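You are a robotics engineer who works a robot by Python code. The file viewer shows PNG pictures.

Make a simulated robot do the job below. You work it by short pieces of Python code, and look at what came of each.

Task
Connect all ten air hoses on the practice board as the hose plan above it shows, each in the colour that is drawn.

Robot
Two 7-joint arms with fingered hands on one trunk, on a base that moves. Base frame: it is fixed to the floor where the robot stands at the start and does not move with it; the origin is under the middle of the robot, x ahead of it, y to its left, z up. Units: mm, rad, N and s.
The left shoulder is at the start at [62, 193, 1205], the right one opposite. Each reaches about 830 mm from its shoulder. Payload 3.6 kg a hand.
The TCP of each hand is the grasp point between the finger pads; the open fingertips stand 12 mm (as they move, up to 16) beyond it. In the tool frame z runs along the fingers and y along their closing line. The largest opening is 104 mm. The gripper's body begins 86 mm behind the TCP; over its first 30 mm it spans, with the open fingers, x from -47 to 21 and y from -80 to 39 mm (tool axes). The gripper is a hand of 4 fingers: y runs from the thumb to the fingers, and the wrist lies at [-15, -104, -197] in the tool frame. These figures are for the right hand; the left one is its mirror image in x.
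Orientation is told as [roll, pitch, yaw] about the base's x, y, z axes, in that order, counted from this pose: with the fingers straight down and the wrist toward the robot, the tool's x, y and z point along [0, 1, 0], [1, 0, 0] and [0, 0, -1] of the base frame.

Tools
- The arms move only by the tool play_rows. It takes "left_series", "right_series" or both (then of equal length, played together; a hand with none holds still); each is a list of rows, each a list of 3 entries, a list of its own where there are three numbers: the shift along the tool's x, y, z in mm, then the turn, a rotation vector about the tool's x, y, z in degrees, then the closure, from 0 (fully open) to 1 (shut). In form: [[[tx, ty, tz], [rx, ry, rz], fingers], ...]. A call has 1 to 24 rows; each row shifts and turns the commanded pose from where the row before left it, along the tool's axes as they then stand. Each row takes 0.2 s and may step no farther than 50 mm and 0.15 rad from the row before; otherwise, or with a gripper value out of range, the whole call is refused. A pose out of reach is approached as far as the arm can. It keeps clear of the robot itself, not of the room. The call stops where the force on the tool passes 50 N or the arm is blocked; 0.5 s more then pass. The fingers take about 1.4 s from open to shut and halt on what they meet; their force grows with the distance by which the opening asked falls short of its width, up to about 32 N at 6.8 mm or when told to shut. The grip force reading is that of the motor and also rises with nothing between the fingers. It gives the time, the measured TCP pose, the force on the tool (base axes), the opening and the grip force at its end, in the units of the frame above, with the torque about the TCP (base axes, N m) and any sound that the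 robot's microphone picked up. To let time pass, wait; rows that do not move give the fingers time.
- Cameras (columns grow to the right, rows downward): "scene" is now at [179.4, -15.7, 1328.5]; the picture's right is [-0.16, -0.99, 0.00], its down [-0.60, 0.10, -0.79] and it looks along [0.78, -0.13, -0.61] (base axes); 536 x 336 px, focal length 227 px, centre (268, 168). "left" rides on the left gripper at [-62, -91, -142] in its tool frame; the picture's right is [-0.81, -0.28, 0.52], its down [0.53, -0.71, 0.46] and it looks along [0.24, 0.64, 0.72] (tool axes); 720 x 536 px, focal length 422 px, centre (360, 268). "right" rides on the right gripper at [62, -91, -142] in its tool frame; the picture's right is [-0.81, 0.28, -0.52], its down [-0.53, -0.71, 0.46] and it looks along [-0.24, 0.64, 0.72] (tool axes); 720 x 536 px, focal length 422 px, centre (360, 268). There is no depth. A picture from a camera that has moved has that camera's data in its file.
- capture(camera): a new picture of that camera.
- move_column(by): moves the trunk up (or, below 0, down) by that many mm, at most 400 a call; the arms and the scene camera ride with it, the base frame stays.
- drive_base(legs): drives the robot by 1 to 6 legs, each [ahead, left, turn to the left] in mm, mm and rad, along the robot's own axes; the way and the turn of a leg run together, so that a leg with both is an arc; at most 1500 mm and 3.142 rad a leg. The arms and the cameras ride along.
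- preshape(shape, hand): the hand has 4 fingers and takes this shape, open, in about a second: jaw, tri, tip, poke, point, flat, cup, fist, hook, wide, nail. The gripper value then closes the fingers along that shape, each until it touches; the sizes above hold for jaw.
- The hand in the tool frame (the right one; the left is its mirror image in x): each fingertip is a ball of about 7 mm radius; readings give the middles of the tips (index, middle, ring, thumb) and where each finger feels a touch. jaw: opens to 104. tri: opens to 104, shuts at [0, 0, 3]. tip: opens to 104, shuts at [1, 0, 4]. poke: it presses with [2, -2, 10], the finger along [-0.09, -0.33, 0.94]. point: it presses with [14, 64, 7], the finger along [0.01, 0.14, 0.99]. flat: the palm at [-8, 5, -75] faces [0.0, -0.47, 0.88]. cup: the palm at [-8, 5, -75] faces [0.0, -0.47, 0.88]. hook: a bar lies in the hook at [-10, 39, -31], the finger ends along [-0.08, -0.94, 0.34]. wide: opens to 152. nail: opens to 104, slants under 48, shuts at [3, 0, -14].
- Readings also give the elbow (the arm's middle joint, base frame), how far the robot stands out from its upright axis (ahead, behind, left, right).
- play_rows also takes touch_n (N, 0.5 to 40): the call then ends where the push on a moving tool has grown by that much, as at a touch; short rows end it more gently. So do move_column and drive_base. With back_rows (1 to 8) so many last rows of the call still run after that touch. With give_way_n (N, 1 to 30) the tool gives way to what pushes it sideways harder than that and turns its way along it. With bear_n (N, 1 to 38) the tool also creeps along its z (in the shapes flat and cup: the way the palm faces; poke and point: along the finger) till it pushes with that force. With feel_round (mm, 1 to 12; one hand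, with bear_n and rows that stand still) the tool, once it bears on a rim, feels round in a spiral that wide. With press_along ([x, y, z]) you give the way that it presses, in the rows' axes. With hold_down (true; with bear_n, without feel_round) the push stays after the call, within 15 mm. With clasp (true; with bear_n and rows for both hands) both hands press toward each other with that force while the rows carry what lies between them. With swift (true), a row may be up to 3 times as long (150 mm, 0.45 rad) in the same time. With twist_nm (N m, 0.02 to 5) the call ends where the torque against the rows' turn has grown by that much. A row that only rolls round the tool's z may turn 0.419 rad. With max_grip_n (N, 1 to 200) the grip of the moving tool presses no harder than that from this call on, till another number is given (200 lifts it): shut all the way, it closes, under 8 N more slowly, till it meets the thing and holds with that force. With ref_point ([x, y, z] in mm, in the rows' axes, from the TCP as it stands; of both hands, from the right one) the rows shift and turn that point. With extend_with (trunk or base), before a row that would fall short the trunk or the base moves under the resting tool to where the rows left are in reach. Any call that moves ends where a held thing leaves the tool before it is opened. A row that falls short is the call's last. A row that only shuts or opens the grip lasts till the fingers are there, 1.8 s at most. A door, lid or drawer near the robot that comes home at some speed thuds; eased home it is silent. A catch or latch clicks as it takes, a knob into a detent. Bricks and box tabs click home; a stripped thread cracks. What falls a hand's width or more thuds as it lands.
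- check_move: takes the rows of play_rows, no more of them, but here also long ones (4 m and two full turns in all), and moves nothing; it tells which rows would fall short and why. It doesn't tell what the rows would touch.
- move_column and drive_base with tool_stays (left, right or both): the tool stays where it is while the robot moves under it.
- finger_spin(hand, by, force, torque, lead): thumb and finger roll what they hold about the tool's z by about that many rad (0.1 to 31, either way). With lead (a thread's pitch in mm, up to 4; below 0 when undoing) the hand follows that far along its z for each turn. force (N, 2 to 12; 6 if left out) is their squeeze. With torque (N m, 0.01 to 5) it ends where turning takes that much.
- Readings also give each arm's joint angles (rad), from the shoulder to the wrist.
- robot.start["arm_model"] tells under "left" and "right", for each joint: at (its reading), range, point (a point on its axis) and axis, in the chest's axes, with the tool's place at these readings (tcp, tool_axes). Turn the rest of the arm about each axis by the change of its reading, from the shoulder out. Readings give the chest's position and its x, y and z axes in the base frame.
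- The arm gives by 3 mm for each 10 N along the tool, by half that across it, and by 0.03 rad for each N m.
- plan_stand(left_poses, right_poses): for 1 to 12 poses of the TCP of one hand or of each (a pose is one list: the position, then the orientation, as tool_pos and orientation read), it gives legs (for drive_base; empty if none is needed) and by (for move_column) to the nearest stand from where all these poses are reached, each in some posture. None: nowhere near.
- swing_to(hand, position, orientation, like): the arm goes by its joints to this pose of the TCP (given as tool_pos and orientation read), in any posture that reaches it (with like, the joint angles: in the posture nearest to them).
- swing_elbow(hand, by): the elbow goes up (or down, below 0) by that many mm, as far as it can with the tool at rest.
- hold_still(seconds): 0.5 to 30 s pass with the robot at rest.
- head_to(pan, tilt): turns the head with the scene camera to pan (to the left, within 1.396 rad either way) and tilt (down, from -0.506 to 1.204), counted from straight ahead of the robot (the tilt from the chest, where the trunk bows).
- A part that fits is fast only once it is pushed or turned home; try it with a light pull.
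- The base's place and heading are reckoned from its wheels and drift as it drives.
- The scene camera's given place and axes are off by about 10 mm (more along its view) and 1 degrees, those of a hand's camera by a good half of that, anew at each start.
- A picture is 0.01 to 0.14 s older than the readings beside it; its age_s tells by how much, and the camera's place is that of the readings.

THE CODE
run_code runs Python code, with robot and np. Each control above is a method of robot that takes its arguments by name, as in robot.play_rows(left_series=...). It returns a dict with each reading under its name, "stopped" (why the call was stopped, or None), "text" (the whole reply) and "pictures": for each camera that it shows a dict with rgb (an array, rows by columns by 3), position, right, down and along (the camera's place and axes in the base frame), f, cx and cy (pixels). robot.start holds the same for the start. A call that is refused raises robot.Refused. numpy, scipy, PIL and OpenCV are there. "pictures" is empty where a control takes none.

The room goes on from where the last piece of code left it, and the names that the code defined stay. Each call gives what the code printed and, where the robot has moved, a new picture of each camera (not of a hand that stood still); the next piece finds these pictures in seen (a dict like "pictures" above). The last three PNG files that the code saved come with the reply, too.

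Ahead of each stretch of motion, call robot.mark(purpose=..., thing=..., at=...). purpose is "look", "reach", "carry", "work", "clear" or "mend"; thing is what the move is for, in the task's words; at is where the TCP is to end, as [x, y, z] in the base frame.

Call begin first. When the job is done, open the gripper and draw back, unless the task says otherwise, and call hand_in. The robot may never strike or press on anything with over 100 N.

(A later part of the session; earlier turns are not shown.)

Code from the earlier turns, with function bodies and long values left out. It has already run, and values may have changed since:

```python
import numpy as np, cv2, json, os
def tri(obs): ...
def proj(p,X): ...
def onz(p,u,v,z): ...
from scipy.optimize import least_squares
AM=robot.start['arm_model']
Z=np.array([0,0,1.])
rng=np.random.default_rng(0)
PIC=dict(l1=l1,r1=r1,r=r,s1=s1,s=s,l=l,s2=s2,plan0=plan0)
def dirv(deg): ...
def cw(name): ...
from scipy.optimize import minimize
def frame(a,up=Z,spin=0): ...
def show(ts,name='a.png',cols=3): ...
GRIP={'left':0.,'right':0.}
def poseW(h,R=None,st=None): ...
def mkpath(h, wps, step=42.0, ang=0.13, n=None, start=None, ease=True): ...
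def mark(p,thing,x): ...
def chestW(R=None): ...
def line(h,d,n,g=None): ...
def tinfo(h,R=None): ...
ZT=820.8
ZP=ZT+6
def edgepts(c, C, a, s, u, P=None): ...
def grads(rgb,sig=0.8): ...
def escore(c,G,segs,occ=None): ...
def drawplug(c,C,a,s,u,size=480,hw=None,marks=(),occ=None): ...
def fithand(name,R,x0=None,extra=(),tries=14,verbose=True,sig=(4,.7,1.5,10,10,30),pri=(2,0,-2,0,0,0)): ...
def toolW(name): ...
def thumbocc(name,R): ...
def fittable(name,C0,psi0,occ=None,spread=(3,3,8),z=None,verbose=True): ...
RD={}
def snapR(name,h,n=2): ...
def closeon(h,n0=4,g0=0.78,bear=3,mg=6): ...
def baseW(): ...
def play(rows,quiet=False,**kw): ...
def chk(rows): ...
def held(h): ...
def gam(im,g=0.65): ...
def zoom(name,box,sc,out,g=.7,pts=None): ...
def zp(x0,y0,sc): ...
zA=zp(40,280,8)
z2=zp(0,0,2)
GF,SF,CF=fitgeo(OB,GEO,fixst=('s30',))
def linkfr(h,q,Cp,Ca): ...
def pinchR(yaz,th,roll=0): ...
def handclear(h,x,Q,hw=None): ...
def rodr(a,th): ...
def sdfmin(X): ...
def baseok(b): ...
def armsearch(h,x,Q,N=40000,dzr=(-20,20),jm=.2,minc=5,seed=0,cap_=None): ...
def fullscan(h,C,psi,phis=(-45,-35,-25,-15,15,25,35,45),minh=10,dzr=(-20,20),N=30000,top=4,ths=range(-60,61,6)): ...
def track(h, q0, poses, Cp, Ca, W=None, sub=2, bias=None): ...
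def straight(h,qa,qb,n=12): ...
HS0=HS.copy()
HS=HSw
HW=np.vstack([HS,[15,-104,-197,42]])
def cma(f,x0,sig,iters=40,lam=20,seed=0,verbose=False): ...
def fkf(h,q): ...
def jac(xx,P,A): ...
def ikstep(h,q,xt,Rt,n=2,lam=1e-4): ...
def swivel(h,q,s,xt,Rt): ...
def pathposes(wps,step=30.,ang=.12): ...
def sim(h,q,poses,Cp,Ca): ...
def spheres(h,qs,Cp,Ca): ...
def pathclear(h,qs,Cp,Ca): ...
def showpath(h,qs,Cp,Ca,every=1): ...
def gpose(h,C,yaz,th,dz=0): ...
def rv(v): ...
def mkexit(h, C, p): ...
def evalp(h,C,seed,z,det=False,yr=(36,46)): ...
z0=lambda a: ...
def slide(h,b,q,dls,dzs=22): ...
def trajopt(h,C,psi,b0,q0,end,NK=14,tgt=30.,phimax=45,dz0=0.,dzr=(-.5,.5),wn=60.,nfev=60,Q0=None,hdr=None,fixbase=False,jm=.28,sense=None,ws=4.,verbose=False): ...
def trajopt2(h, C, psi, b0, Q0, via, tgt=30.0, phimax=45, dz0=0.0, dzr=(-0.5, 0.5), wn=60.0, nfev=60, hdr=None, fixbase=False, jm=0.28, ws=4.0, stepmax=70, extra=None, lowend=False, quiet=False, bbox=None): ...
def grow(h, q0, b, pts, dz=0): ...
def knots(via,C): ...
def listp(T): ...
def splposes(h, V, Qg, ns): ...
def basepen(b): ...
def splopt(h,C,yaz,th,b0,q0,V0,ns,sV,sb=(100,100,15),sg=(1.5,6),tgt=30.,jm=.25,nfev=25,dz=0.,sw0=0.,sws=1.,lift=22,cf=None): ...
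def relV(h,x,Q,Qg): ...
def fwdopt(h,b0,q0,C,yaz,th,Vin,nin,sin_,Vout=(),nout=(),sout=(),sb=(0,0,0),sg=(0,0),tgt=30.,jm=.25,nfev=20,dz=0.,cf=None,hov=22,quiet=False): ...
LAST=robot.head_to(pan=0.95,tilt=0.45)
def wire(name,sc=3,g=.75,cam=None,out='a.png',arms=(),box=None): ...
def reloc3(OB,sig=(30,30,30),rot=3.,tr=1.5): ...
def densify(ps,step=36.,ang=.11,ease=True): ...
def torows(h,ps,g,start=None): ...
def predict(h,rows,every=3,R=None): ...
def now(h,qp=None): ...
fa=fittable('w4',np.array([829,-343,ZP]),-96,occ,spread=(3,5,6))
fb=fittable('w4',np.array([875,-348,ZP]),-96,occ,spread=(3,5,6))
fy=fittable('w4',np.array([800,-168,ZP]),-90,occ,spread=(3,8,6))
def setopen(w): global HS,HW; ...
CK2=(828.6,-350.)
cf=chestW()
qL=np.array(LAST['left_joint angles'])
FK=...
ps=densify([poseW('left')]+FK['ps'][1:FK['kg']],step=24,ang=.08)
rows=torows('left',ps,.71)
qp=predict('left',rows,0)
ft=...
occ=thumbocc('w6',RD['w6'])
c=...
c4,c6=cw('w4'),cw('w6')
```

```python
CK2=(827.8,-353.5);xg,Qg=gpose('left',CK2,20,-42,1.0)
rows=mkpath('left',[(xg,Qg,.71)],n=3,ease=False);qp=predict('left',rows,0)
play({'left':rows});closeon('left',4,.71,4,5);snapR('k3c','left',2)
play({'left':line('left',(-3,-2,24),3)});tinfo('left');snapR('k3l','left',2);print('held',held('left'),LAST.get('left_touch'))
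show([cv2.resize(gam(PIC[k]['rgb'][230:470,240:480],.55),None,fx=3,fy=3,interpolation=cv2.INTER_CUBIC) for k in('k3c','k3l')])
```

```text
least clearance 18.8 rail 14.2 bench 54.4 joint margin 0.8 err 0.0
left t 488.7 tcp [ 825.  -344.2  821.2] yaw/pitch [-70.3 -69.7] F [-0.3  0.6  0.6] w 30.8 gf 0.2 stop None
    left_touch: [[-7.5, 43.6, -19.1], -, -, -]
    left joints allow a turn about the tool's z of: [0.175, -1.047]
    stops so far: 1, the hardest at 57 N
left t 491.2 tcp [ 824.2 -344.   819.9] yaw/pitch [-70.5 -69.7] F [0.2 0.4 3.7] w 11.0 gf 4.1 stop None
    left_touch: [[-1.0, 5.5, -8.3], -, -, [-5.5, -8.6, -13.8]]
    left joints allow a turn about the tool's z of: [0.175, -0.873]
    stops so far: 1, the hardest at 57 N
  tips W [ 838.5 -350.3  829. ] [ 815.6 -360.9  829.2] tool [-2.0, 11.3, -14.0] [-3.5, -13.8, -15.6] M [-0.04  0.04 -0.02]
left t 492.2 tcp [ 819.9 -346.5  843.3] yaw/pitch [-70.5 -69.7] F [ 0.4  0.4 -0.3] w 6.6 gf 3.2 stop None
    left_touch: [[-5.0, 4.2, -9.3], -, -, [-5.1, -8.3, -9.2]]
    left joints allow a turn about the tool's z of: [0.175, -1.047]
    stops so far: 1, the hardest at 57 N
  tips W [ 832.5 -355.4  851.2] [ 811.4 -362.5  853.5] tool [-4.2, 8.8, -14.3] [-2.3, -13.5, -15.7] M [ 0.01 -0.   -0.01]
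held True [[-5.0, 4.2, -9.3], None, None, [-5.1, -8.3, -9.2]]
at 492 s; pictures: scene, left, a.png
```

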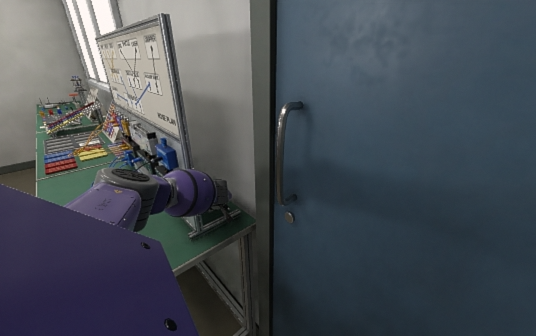

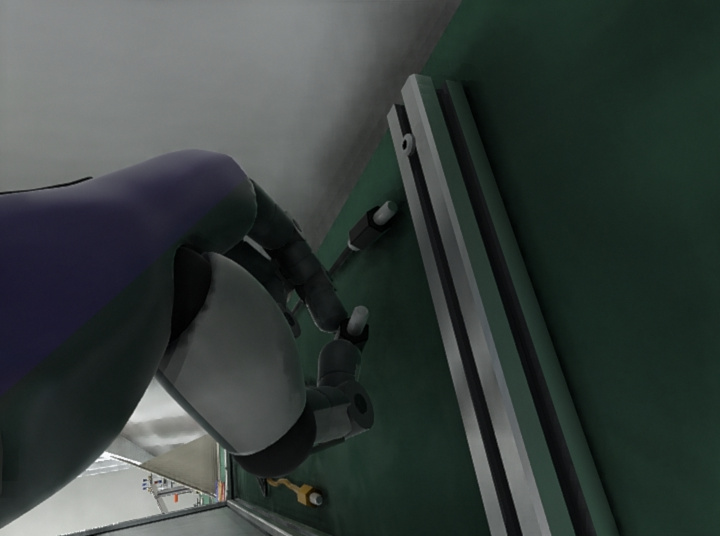

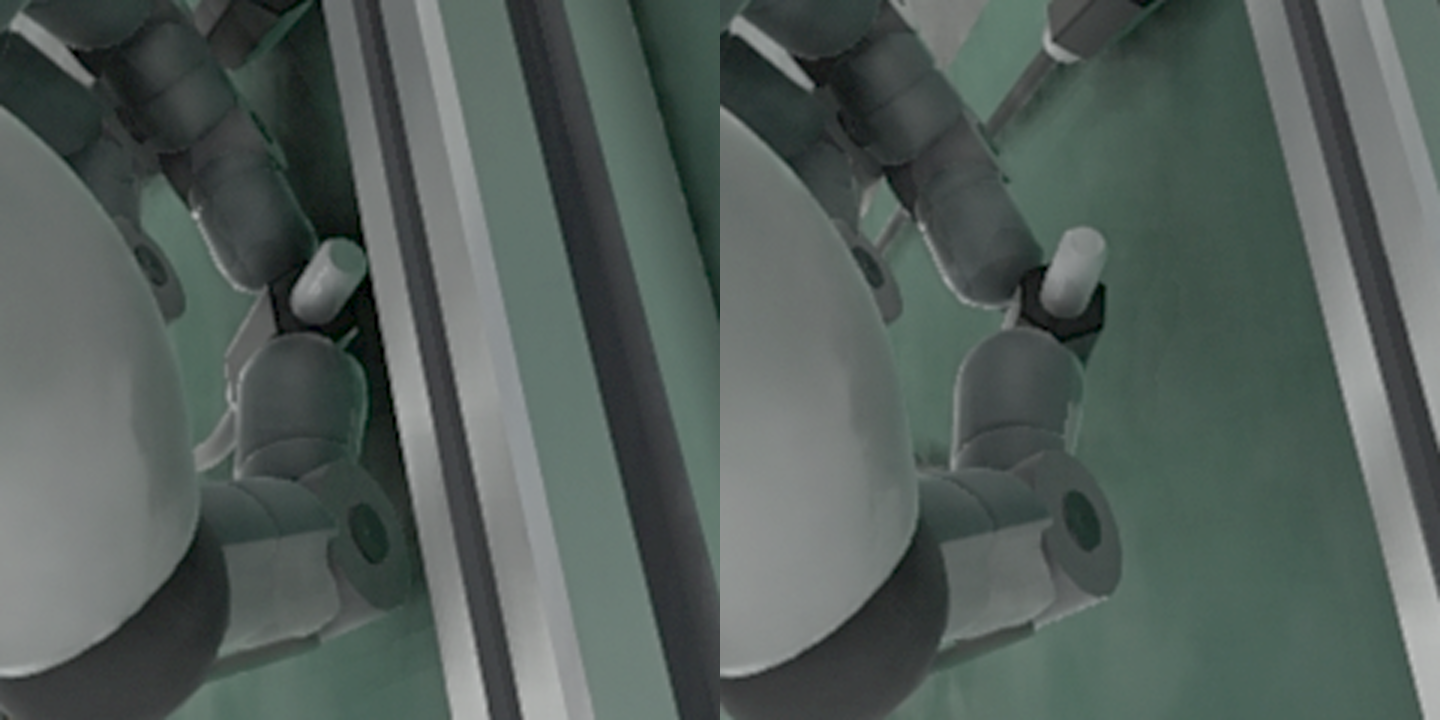

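```python
def goopt(h,V,ns,sV,Qg,tgt=30.,jm=.25,nfev=12,R=None,q0=None,cf=None):
    # smooth path from the present pose through way poses V (pinch point, rotvec on Qg)
    rgq=np.array(AM[h]['range']);V=np.array(V,float);sV=np.array(sV,float)*np.ones_like(V);fr_=sV>0;Cp,Ca=cf or chestW();q0=np.array(LAST[h+'_joint angles']) if q0 is None else q0;x,Q,P,A=linkfr(h,q0,Cp,Ca);v0=relV(h,x,Q,Qg)
    def build(y):
        VV=V.copy();VV[fr_]+=y*sV[fr_];VV=np.vstack([v0,VV]);ps=splposes(h,VV,Qg,ns);qs=[];es=[];q=q0
        for x,Q in ps: q,e=ikstep(h,q,Ca.T@(x-Cp),Ca.T@Q);qs.append(q);es.append(e)
        return dict(h=h,V=VV,ps=ps,qs=np.array(qs),es=np.array(es),Cp=Cp,Ca=Ca,Qg=Qg)
    def res(y):
        T=build(y);qs=T['qs'];D,tb=pathclear(h,qs,Cp,Ca);D[:,:,0]+=8;D[:,:,1:3]+=6;hg=np.maximum(0,tgt-D.min(2));mg=np.minimum(qs-rgq[:,0],rgq[:,1]-qs);mg[:,3]-=.28*(qs[:,3]<1);mg[:,1]-=.15
        return np.r_[(hg**2/25+hg*.15).ravel(),40*np.maximum(0,jm-mg[1:]).ravel(),3*np.maximum(0,1-tb),2*np.maximum(0,T['es']-1.),(30*np.maximum(0,np.abs(np.diff(qs,axis=0))-.3)).ravel(),y]
    y=np.zeros(fr_.sum())
    if nfev: y=least_squares(res,y,max_nfev=nfev,jac=lambda y:(lambda r0:np.array([(res(y+.02*e)-r0)/.02 for e in np.eye(len(y))]).T)(res(y))).x
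    T=build(y);T['cost']=(res(y)**2).sum()/2;D,tb=pathclear(h,T['qs'],Cp,Ca);print('cost',round(T['cost']),'min clear',D[:,:,3:].min().round(1),'rail',D[:,:,1:3].min().round(1),'qE',T['qs'][-1].round(2),'margin',np.minimum(T['qs']-rgq[:,0],rgq[:,1]-T['qs']).min().round(2));return T
setopen(16)
Vo=[(817,-392,892,-6,-8,7),(805,-458,1006,-2,-12,6),(765,-488,1265,18,12,-12),(600,-457,1290,16,24,8),(490,-418,1056,5,18,40),(392,-428,836,0,0,62)]
sVo=[(6,6,6,5,5,5),(10,10,20,10,10,10),(12,8,10,15,15,15),(20,8,10,20,20,20),(20,15,30,20,20,25),(6,10,0,0,0,25)]
GK=goopt('left',Vo,[2,3,5,4,5,5],sVo,Qg);print(GK['V'].round(0));showpath('left',GK['qs'],GK['Cp'],GK['Ca'],2)
ps=densify([poseW('left')]+GK['ps'][1:11],step=28,ang=.09);rows=torows('left',ps,1.);rows=[[r[0],r[1],1.] for r in rows];print(len(rows));qp=predict('left',rows,0)
if 'every row' in chk({'left':rows}):
    mark('carry','black air hose to the front of the bench',GK['ps'][-1][0])
    play({'left':rows},max_grip_n=7);tinfo('left');now('left',qp[-1]);snapR('w7','scene',3);snapR('w8','left',3)
    zoom('w7',(100,60,320,270),6,'a.png',g=.65);zoom('w8',(0,0,720,536),2,'b.png',g=.65)
```

```text
cost 227 min clear 24.0 rail 24.0 qE [ 1.82  2.12 -2.32  1.85  0.52 -1.32  1.54] margin 0.21
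[[ 823. -357.  850.   -0.    0.   -0.]
 [ 817. -392.  893.   -5.   -8.    7.]
 [ 807. -456. 1007.   -1.  -12.    6.]
 [ 762. -487. 1260.   23.   16.  -19.]
 [ 601. -456. 1287.   23.   29.    6.]
 [ 500. -413. 1060.    9.   17.   37.]
 [ 392. -428.  836.    0.    0.   59.]]
0 tcp [ 820. -346.  841.] elb [ 531. -603. 1134.] q [ 1.14  1.33 -1.2   0.96  0.55 -0.64  0.59] link6/board 24 flange/board 27 drum2/board 28 tb 23.6
2 tcp [ 814. -382.  882.] elb [ 501. -587. 1171.] q [ 1.12  1.49 -1.15  1.27  0.56 -0.81  0.85] palm2/board 34 flange/board 35 tmcp/board 36 tb 62.5
4 tcp [ 809. -429.  954.] elb [ 469. -579. 1213.] q [ 1.16  1.65 -1.11  1.63  0.51 -1.02  0.96] tip_j/board 40 ipip/wall 46 tmid/board 47 tb 130.7
6 tcp [ 800. -454. 1050.] elb [ 443. -578. 1243.] q [ 1.23  1.77 -0.98  1.85  0.55 -1.21  0.78] back1/frame 30 ikn/frame 47 palm/frame 49 tb 224.5
8 tcp [ 785. -467. 1178.] elb [ 424. -581. 1266.] q [ 1.28  1.85 -0.71  1.95  0.68 -1.36  0.2 ] ikn/frame 37 back1/frame 38 back2/frame 43 tb 354.8
10 tcp [ 761. -473. 1257.] elb [ 418. -584. 1279.] q [ 1.25  1.87 -0.46  1.95  0.8  -1.49 -0.25] ttip/board 51 tip_j/board 53 rkn/frame 55 tb 424.9
12 tcp [ 684. -462. 1277.] elb [ 383. -594. 1306.] q [ 1.27  2.02 -0.49  2.01  0.86 -1.65 -0.25] itip/board 35 idip/board 36 rpip/board 40 tb 440.0
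14 tcp [ 594. -444. 1286.] elb [ 340. -611. 1324.] q [ 1.34  2.18 -0.62  2.06  0.86 -1.78 -0.16] rpip/board 47 rkn/board 50 mpip/board 52 tb 446.3
16 tcp [ 547. -424. 1226.] elb [ 319. -613. 1312.] q [ 1.44  2.22 -0.9   2.09  0.79 -1.8   0.1 ] back2/board 79 back1/board 81 rkn/board 87 tb 391.6
18 tcp [ 508. -407. 1108.] elb [ 311. -607. 1285.] q [ 1.54  2.21 -1.3   2.08  0.72 -1.72  0.49] ipip/loopK 60 idip/loopK 62 mpip/loopK 65 tb 278.4
20 tcp [ 467. -407. 1009.] elb [ 306. -604. 1265.] q [ 1.61  2.2  -1.63  2.04  0.66 -1.61  0.85] rpip/loopK 35 mpip/loopK 40 ipip/loopK 44 tb 183.7
22 tcp [ 424. -412.  918.] elb [ 305. -600. 1242.] q [ 1.69  2.17 -1.96  1.96  0.6  -1.48  1.18] rpip/loopK 38 mpip/loopK 44 rkn/loopK 45 tb 96.7
24 tcp [ 381. -425.  827.] elb [ 309. -596. 1213.] q [ 1.82  2.12 -2.32  1.85  0.52 -1.32  1.54] cam/bench 76 palm2/bench 80 camarm/bench 93 tb 9.0
19
  least clearance 25.2 rail 23.8 bench 84.2 joint margin 0.52 err 1.9
check: every row is in reach
left fingertips at the last pose, as now bent (base frame): [[689.0, -557.0, 1256.0], [667.0, -582.0, 1284.0], [667.0, -583.0, 1303.0], [670.0, -547.0, 1262.0]]
  left ends at [ 761. -473. 1257.] max n tcp 819 cam 796 min z 846
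left t 495.8 tcp [ 787.9 -466.4 1164.2] yaw/pitch [-55.3 -84.1] F [ 0.2  0.4 -0.5] w 0.0 gf 4.5 stop stopped in row 16 (left hand): the held thing left the tool; the commanded pose is now the measured one
    left joints allow a turn about the tool's z of: [1.222, -1.222]
    heard: thud
    stops so far: 1, the hardest at 57 N
    stopped in row 16 (left hand): the held thing left the tool; the commanded pose is now the measured one
  tips W [ 795.  -478.2 1167.6] [ 783.8 -480.7 1171.2] tool [-4.4, 5.0, -12.5] [-1.2, -6.3, -15.1] M [-0.01 -0.01  0.02]
0 tcp [ 787. -465. 1165.] elb [ 425. -578. 1267.] q [ 1.28  1.84 -0.76  1.95  0.65 -1.35  0.27] back1/frame 36 ikn/frame 37 back2/frame 44 tb 341.7
  joints - predicted [ 0.04 -0.04 -0.3   0.   -0.15  0.14  0.51] elbow off 20.1
at 496 s; pictures: scene, left, a.png, b.png
```

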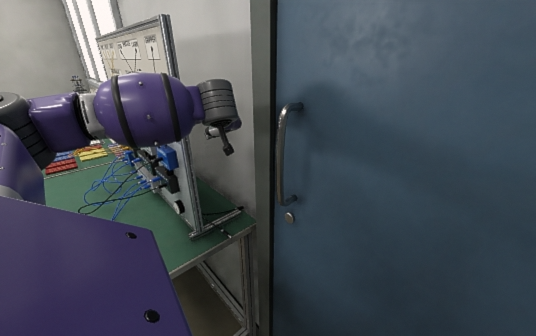

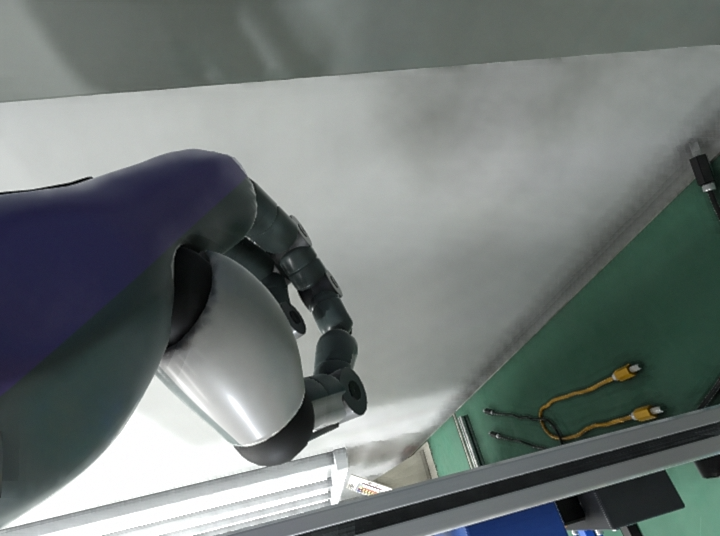

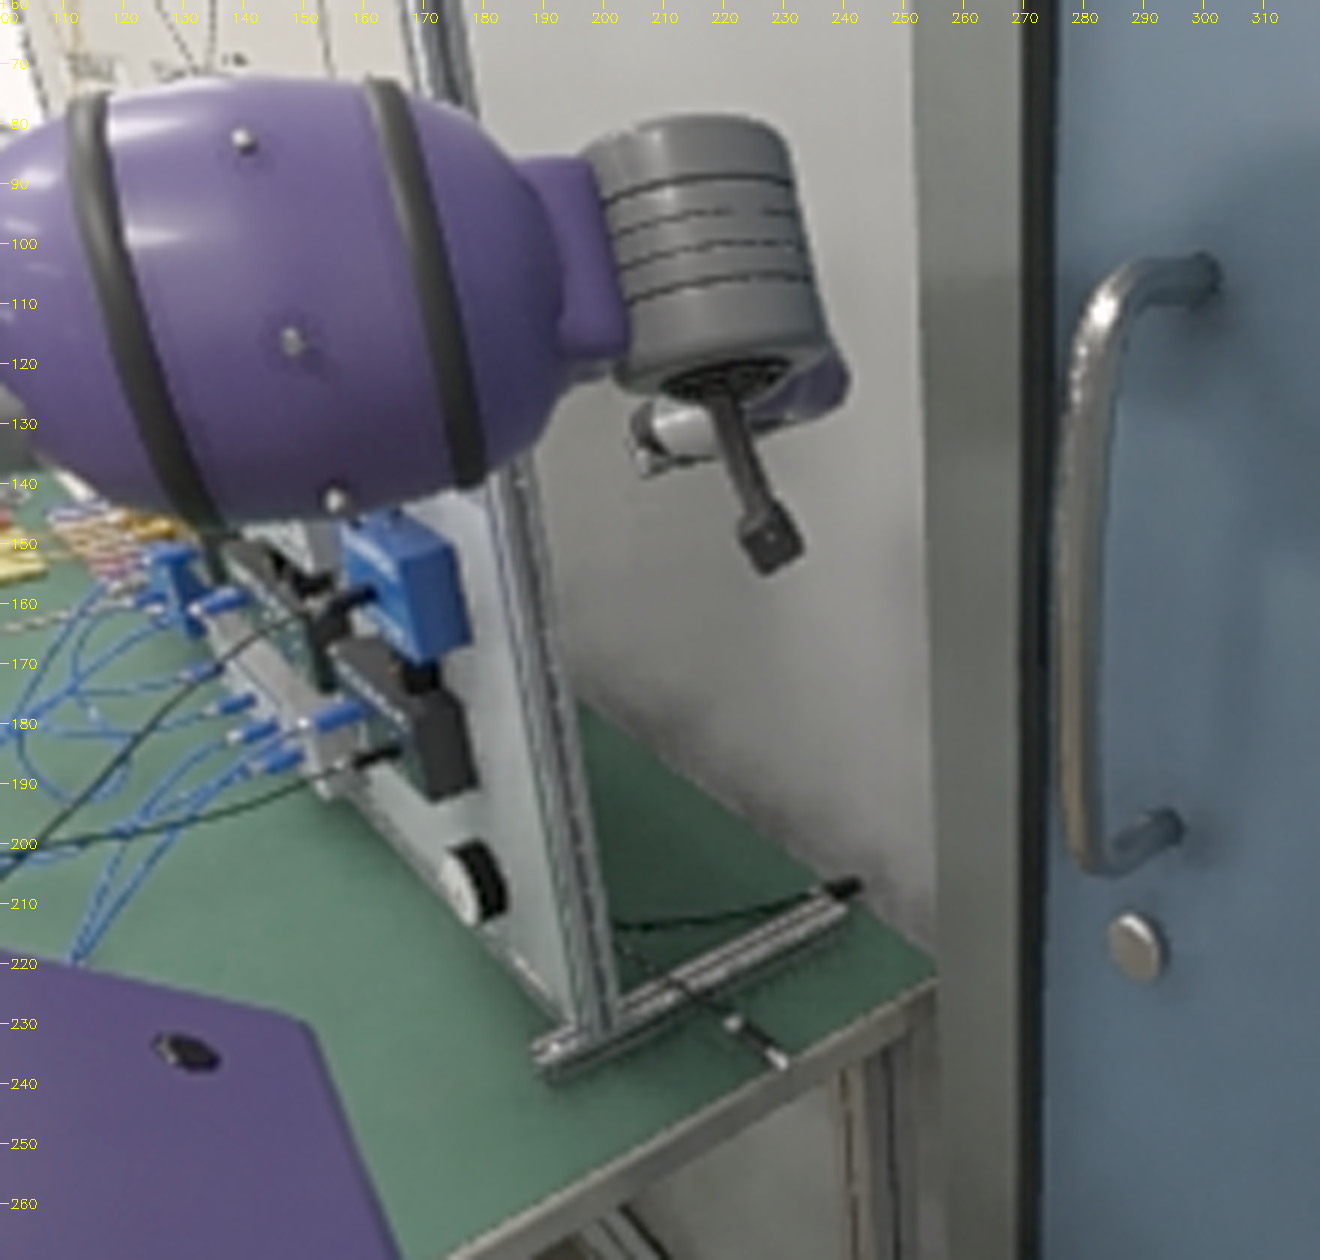

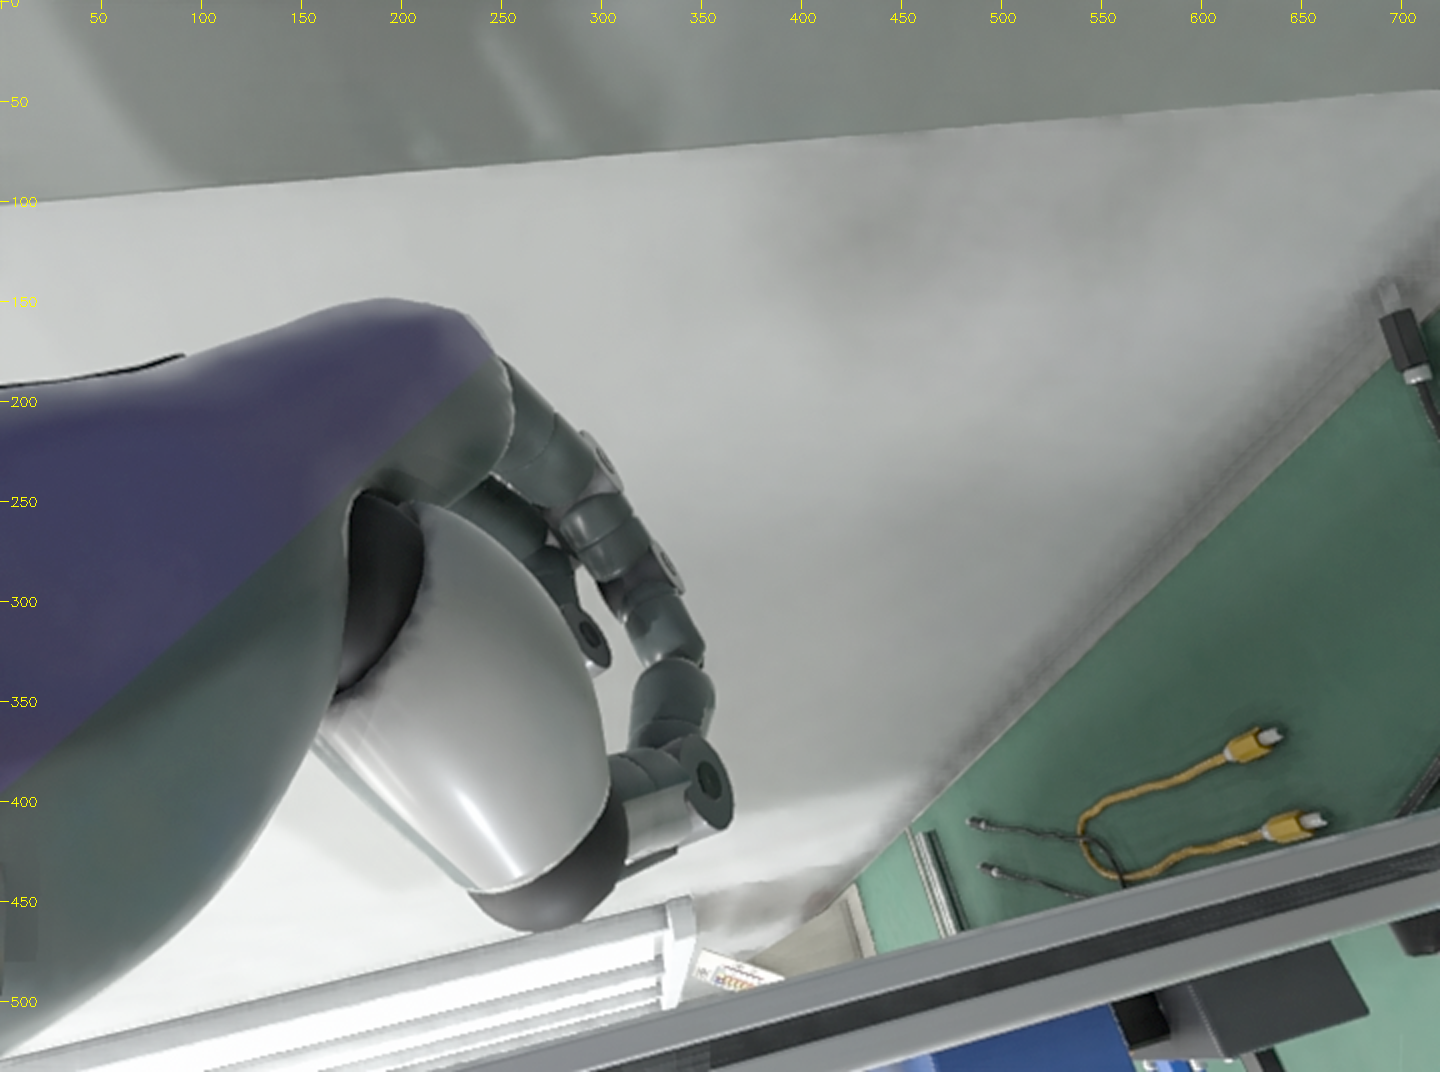

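```python
c=cw('w7');zG=zp(100,60,6)
print('nose tip',onz(c,*zG(783,1061),ZT+3).round(0),'collar',[onz(c,*zG(733,1023),z).round(0) for z in(ZP,ZP+6,ZP+12)],'hose on rail',onz(c,*zG(685,990),843).round(0),'other plug',tri([(c,)+zG(843,888),(cw('w8'),)+z2(1403,340)]))
c8=cw('w8')
fy=[fittable('w8',onz(c8,*z2(*q),ZP),-90,None,spread=(2,4,5)) for q in[(1250,746),(1288,827)]]
print('K3',[onz(c8,*z2(*q),ZP).round(0) for q in[(975,823),(988,869)]])
f=fithand('k3l',RD['k3l'],pri=(0,0,-4,0,-60,0),sig=(8,1,4,8,25,40),tries=10)
show([fy[0]['img'],fy[1]['img'],f['img']]);zoom('w8',(480,380,620,460),11,'b.png',g=.6)
setopen(24);C=(778,-468)
for yaz in(-10,0,10,20):
    print(yaz,[(th,round(handclear('left',*gpose('left',C,yaz,th))[0]),handclear('left',*gpose('left',C,yaz,th))[2]) for th in(-20,-10,0,10,20,28)])
```

```text
nose tip [ 792. -498.  824.] collar [array([ 787., -456.,  827.]), array([ 783., -462.,  833.]), array([ 780., -468.,  839.])] hose on rail [ 772. -430.  843.] other plug (array([ 908.87, -397.49,  830.57]), [1.4, 1.4])
w8 plug [ 802.7 -185.7  826.8] psi -92.7 spin -1 score [-280, -280, -280, -267, -266]
w8 plug [ 757.7 -181.6  826.8] psi -93.6 spin 0 score [-305, -305, -305, -305, -305]
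K3 [array([864., 241., 827.]), array([820., 251., 827.])]
   k3l -160.7 along,left,up,yaw,pitch,spin [ -3.   -0.5  -7.3   7.9 -60.7 -30.8]
   k3l -152.3 along,left,up,yaw,pitch,spin [ -3.7  -0.4  -5.7   2.4 -60.5 -33.3]
   k3l -135.6 along,left,up,yaw,pitch,spin [  1.5   0.7  -2.7  -3.5 -85.6  -2.9]
-10 [(-20, 21, ('tip_j', 'footR')), (-10, -1, ('flange', 'board')), (0, -25, ('flange', 'board')), (10, -46, ('flange', 'board')), (20, -42, ('flange', 'board')), (28, -50, ('drum', 'comp'))]
0 [(-20, 23, ('rpip', 'footR')), (-10, 9, ('palm2', 'board')), (0, -15, ('flange', 'board')), (10, -38, ('flange', 'board')), (20, -38, ('flange', 'board')), (28, -38, ('flange', 'board'))]
10 [(-20, 20, ('rpip', 'footR')), (-10, 14, ('rpip', 'footR')), (0, -5, ('palm2', 'board')), (10, -27, ('flange', 'board')), (20, -44, ('palm2', 'board')), (28, -42, ('palm2', 'board'))]
20 [(-20, 16, ('mpip', 'footR')), (-10, 12, ('mpip', 'footR')), (0, 3, ('palm2', 'board')), (10, -16, ('palm2', 'board')), (20, -34, ('palm2', 'board')), (28, -33, ('palm2', 'board'))]
at 496 s; pictures: a.png, b.png
```

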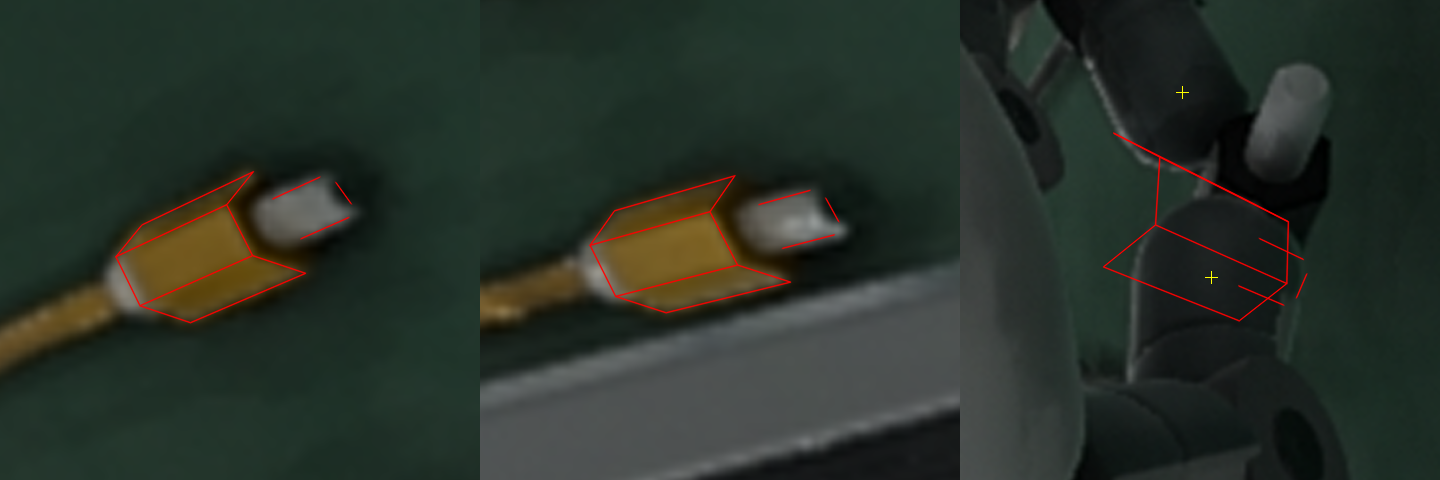

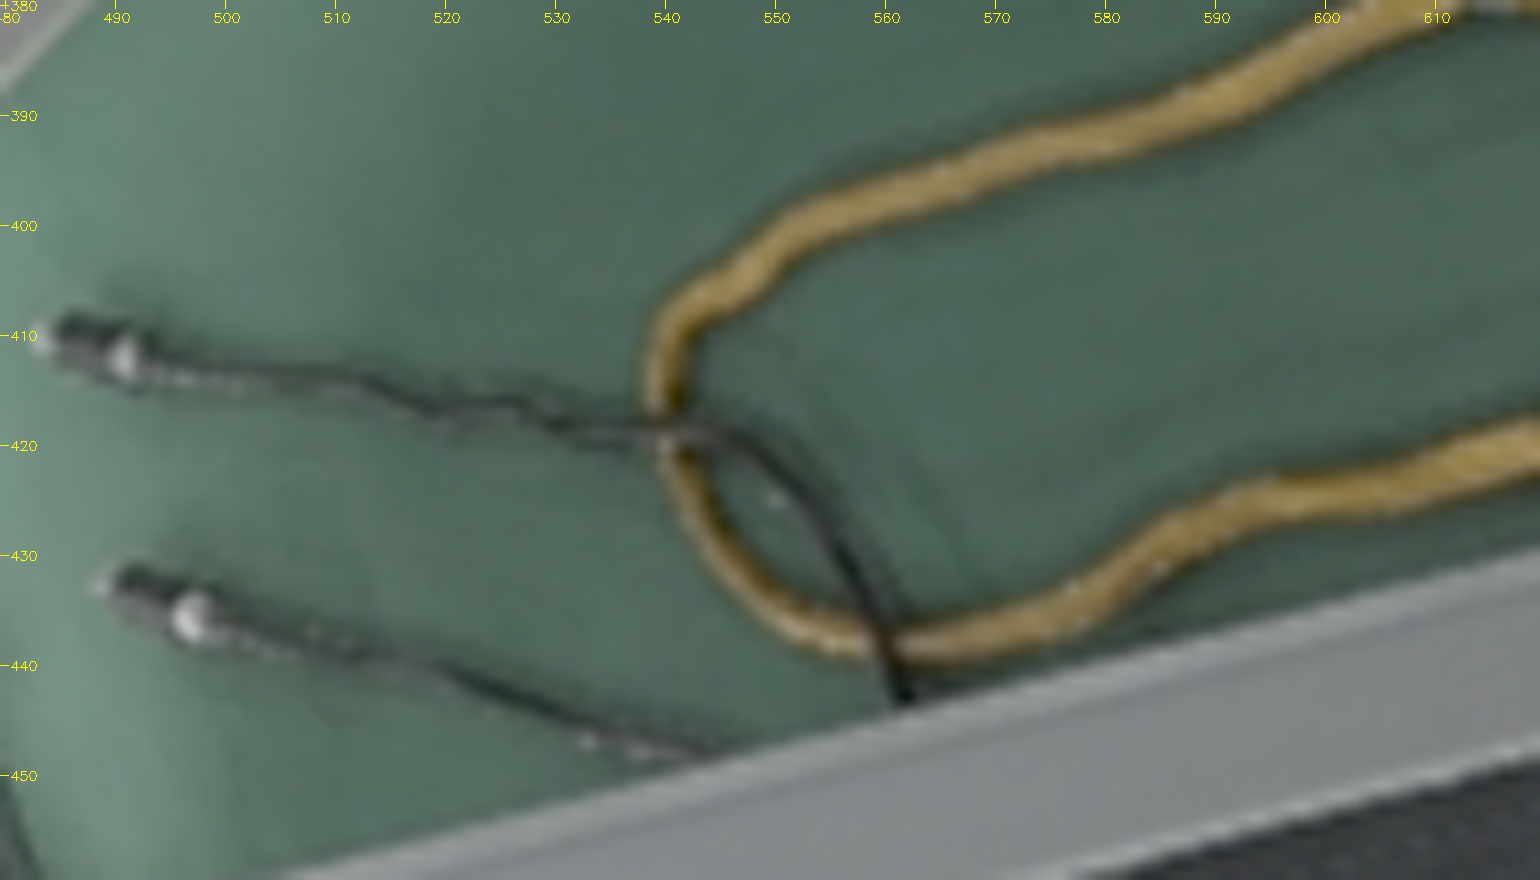

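```python
setopen(28);Qg=pinchR(13,-17);x,Q=poseW('left');v0=relV('left',x,Q,Qg);print(v0.round(0))
V=[np.r_[785,-482,1000,v0[3:]*.4],(786,-474,856,0,0,0)]
G=goopt('left',V,[5,4],[(10,10,20,8,8,8),(0,0,0,0,0,0)],Qg);showpath('left',G['qs'],G['Cp'],G['Ca'])
GRIP['left']=1.;ps=densify([poseW('left')]+G['ps'][1:],step=34,ang=.1);rows=torows('left',ps,np.r_[np.linspace(.9,.75,3),[.75]*(len(ps)-3)]);print(len(rows));qp=predict('left',rows,0)
if 'every row' in chk({'left':rows}):
    mark('mend','black air hose that slipped from the fingers',G['ps'][-1][0]-[0,0,24])
    play({'left':rows});now('left',qp[-1]);snapR('w9','scene',3);snapR('w10','left',4);wire('w10',2,out='a.png',g=.6);zoom('w9',(150,170,290,270),10,'b.png',g=.65)
```

```text
[ 789. -480. 1170.   39.    6.   -2.]
cost 20 min clear 35.2 rail 33.7 qE [ 1.14  1.65 -1.38  1.51  0.8  -0.43  0.8 ] margin 0.56
0 tcp [ 787. -465. 1165.] elb [ 424. -578. 1267.] q [ 1.28  1.84 -0.76  1.95  0.65 -1.35  0.27] back1/frame 36 ikn/frame 37 back2/frame 44 tb 341.5
1 tcp [ 787. -465. 1130.] elb [ 425. -578. 1265.] q [ 1.28  1.84 -0.84  1.94  0.68 -1.29  0.36] back1/frame 35 ikn/frame 38 back2/frame 46 tb 307.9
2 tcp [ 787. -466. 1094.] elb [ 425. -578. 1263.] q [ 1.27  1.84 -0.91  1.92  0.7  -1.22  0.44] back1/frame 35 ikn/frame 39 ipip/frame 48 tb 274.0
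3 tcp [ 787. -467. 1059.] elb [ 427. -577. 1260.] q [ 1.27  1.84 -0.98  1.89  0.72 -1.14  0.51] back1/frame 35 ikn/frame 41 ipip/frame 49 tb 239.9
4 tcp [ 786. -468. 1023.] elb [ 429. -577. 1256.] q [ 1.25  1.82 -1.06  1.86  0.74 -1.05  0.58] back1/frame 36 ikn/frame 43 ipip/frame 51 tb 205.6
5 tcp [ 786. -469.  987.] elb [ 434. -576. 1251.] q [ 1.24  1.81 -1.13  1.82  0.75 -0.95  0.63] back1/frame 38 ikn/frame 45 tip_j/board 52 tb 171.1
6 tcp [ 786. -469.  951.] elb [ 439. -576. 1244.] q [ 1.22  1.78 -1.19  1.76  0.76 -0.84  0.68] back1/frame 41 ikn/frame 48 tip_j/board 51 tb 136.4
7 tcp [ 786. -469.  915.] elb [ 446. -575. 1235.] q [ 1.2   1.75 -1.26  1.69  0.77 -0.71  0.73] back1/frame 44 tip_j/board 50 ikn/frame 51 tb 101.2
8 tcp [ 786. -468.  879.] elb [ 455. -575. 1224.] q [ 1.17  1.71 -1.32  1.61  0.78 -0.58  0.77] tip_j/board 47 back1/frame 49 rtip/board 50 tb 65.6
9 tcp [ 785. -467.  843.] elb [ 466. -576. 1210.] q [ 1.14  1.65 -1.38  1.51  0.8  -0.43  0.8 ] itip/footR 33 idip/footR 36 palm2/board 39 tb 29.8
11
  least clearance 35.2 rail 33.7 bench 99.0 joint margin 0.57 err 1.7
check: every row is in reach
left fingertips at the last pose, as now bent (base frame): [[714.0, -557.0, 854.0], [706.0, -551.0, 890.0], [708.0, -538.0, 903.0], [703.0, -551.0, 856.0]]
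  left ends at [ 785. -467.  843.] max n tcp 787 cam 736 min z 843
left t 498.5 tcp [ 783.9 -468.5  842.7] yaw/pitch [-76.4 -45.2] F [0.2 0.3 0.3] w 25.3 gf 0.1 stop None
    left joints allow a turn about the tool's z of: [0.0, -2.618]
    stops so far: 1, the hardest at 57 N
0 tcp [ 784. -467.  844.] elb [ 466. -578. 1211.] q [ 1.08  1.66 -1.32  1.51  0.8  -0.44  0.82] itip/footR 33 idip/footR 35 palm2/board 39 tb 30.5
  joints - predicted [-0.07  0.    0.06  0.   -0.02 -0.    0.03] elbow off 1.6
at 499 s; pictures: scene, left, a.png, b.png
```

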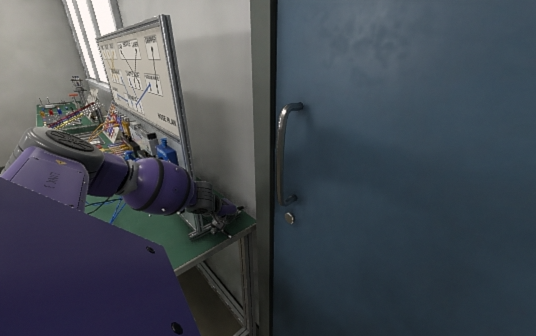

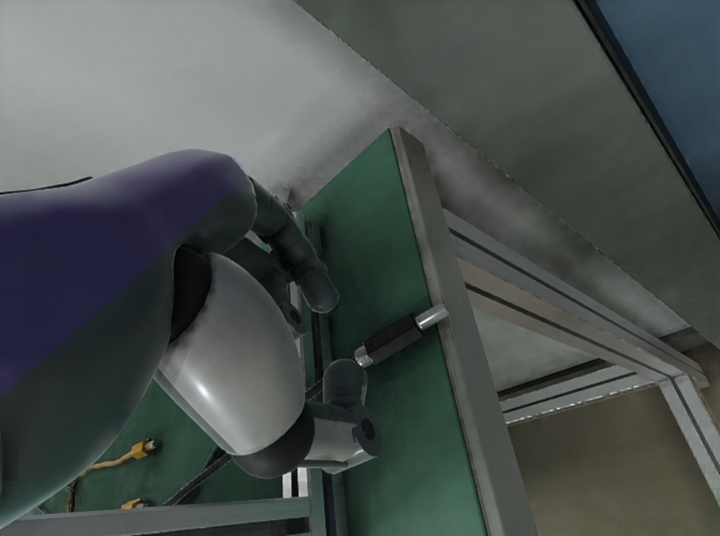

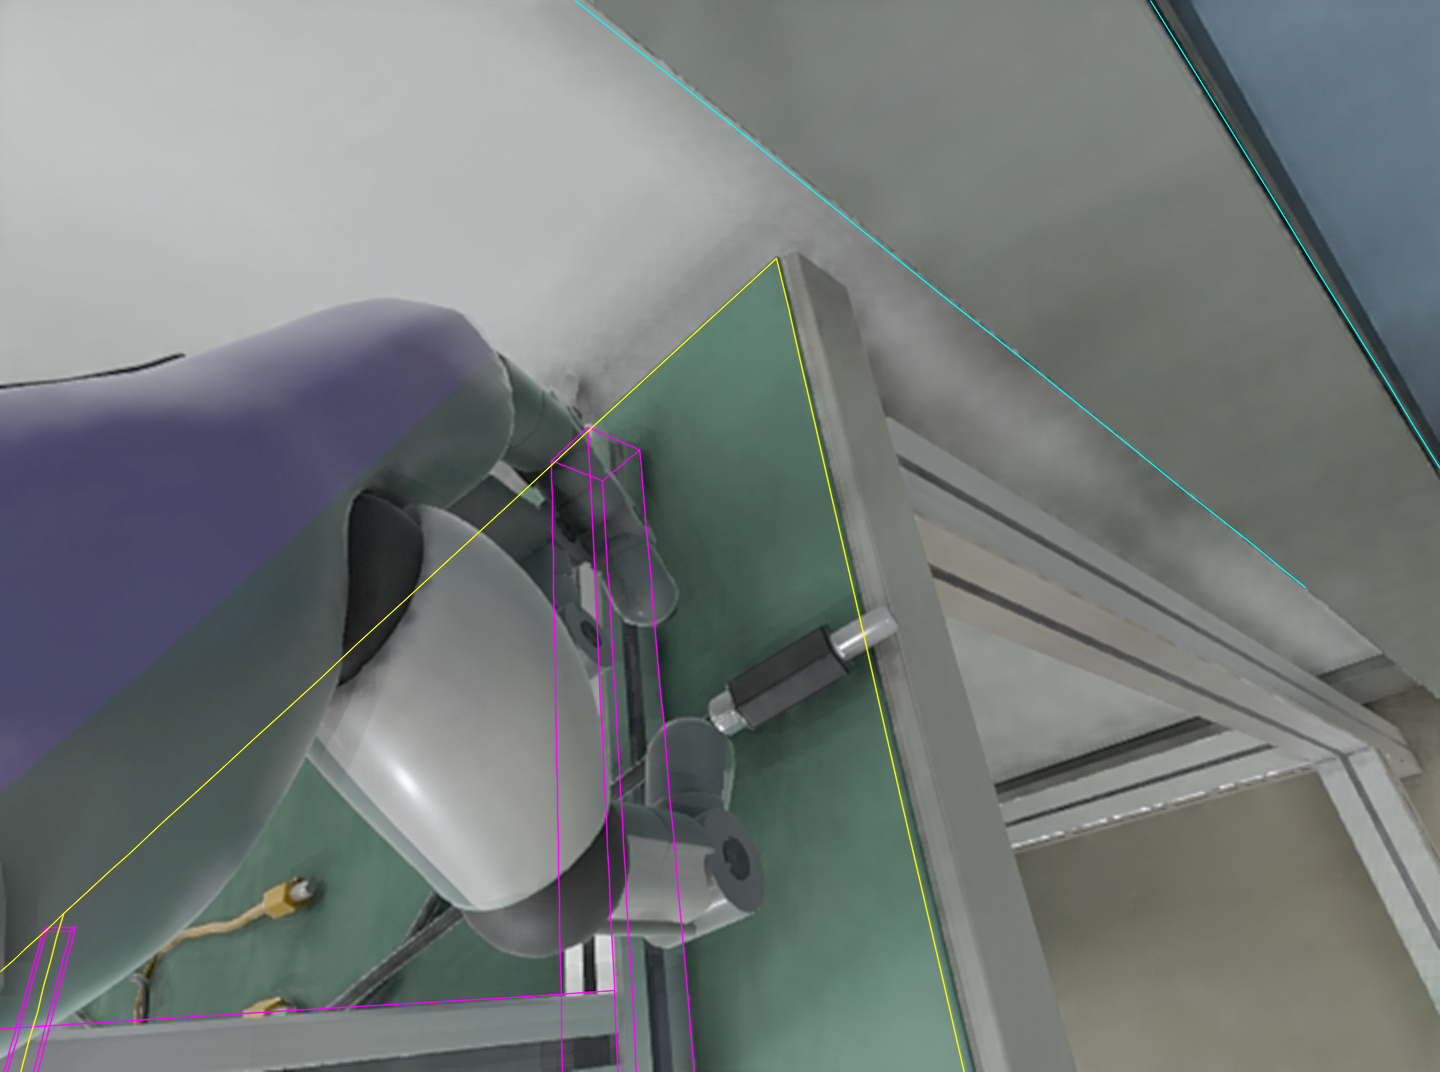

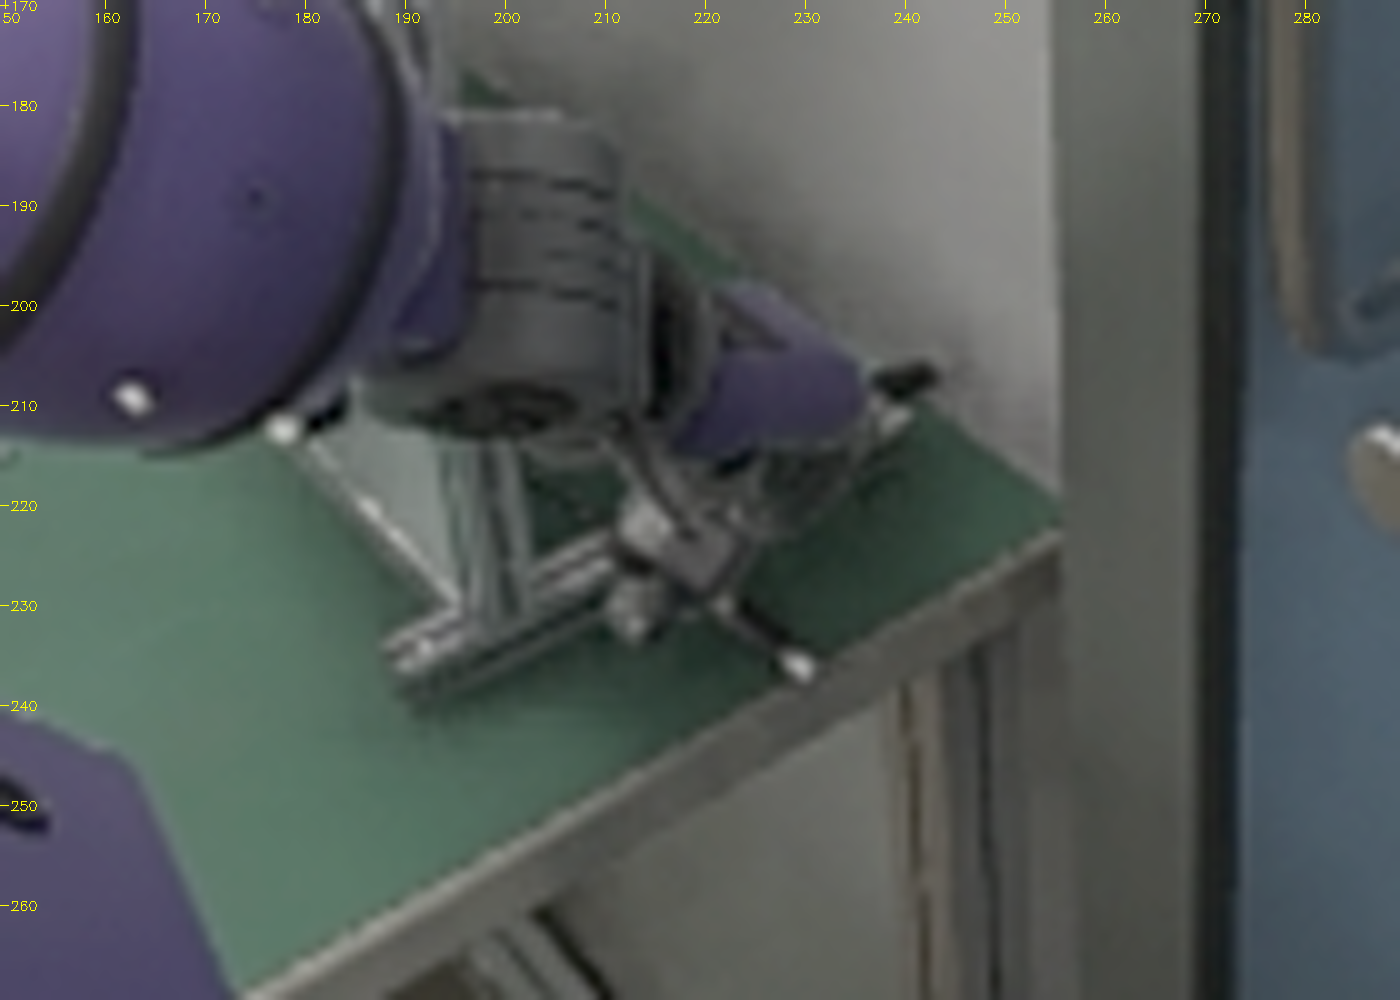

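```python
def fit6(name,C0,psi0,pit0,occ=None,rest=True,spread=(2,2,2,5,6,15),tries=6):
    c=cw(name);G1=grads(c['rgb'],1.8);G=grads(c['rgb'],0.7)
    def ps(x):
        a=dirv(psi0+x[3])*np.cos(np.radians(pit0+x[4]))+Z*np.sin(np.radians(pit0+x[4]));return (C0+x[:3],)+frame(a,Z,np.radians(x[5]))
    def low(p): return min(P.reshape(-1,3)[:,2].min() for P in [np.array(q[0] if isinstance(q,tuple) else q) for q in [[p[0]+p[1]*t+r*(np.cos(w)*p[2]+np.sin(w)*p[3]) for w in np.arange(6)*np.pi/3] for t,r in[(12.25,6.8),(-12.25,6.8),(25.2,2.8)]]])
    def cost(x,lv=1):
        p=ps(x);return -escore(c,(G1,G)[lv],edgepts(c,*p),occ)+(15*(low(p)-ZT)**2 if rest else 0)+.002*x[5]**2
    cand=sorted([(cost(x,0),i,x) for i,x in enumerate(rng.normal(size=(700,6))*spread)]);res=[]
    for _,_,x in cand[:tries]:
        for lv,st in((0,1),(1,.5)): x=minimize(cost,x,args=(lv,),method='Nelder-Mead',options=dict(initial_simplex=np.vstack([x,x+st*np.diag([1,1,1,4,4,8.])]),xatol=.05,fatol=.1,maxfev=400)).x
        res.append((cost(x),x))
    res.sort(key=lambda r:r[0])
    for cc,x in res[:3]: p=ps(x);print(name,round(cc),'C',p[0].round(1),'psi',round(psi0+x[3],1),'pitch',round(pit0+x[4],1),'spin',round(x[5]),'low',round(low(p)-ZT,1))
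    x=res[0][1];p=ps(x);return dict(C=p[0],a=p[1],psi=psi0+x[3],pitch=pit0+x[4],img=drawplug(c,*p,hw=32*c['f']/((p[0]-c['position'])@c['along'])))
c=cw('w10');C0=onz(c,*z2(788,677),830);print(C0)
f1=fit6('w10',C0,-76,-13,thumbocc('w10',RD['w10']));f2=fit6('w10',C0,-76,-13,thumbocc('w10',RD['w10']),rest=False)
s=cw('w9');zH=zp(150,170,10);print('collar',tri([(c,)+z2(727,713),(s,)+zH(724,603)]),'nose',tri([(c,)+z2(875,628),(s,)+zH(798,663)]))
show([gam(f1['img']),gam(f2['img'])])
```

```text
[ 785.48 -482.59  830.  ]
w10 -504 C [ 785.1 -484.   830.3] psi -76.2 pitch -17.4 spin 3 low -0.4
w10 -504 C [ 785.2 -483.8  830.1] psi -76.7 pitch -16.8 spin 3 low -0.3
w10 -504 C [ 785.3 -483.7  830. ] psi -76.6 pitch -16.9 spin 3 low -0.5
w10 -527 C [ 786.7 -481.3  827.6] psi -74.4 pitch -20.6 spin 4 low -4.4
w10 -527 C [ 786.7 -481.3  827.6] psi -74.4 pitch -20.7 spin 4 low -4.5
w10 -518 C [ 785.3 -483.   829.9] psi -73.1 pitch -21.9 spin 4 low -2.7
collar (array([ 758.75, -510.57,  879.04]), [0.9, 0.9]) nose (array([ 775.15, -521.13,  851.95]), [0.2, 0.2])
at 499 s; pictures: a.png
```

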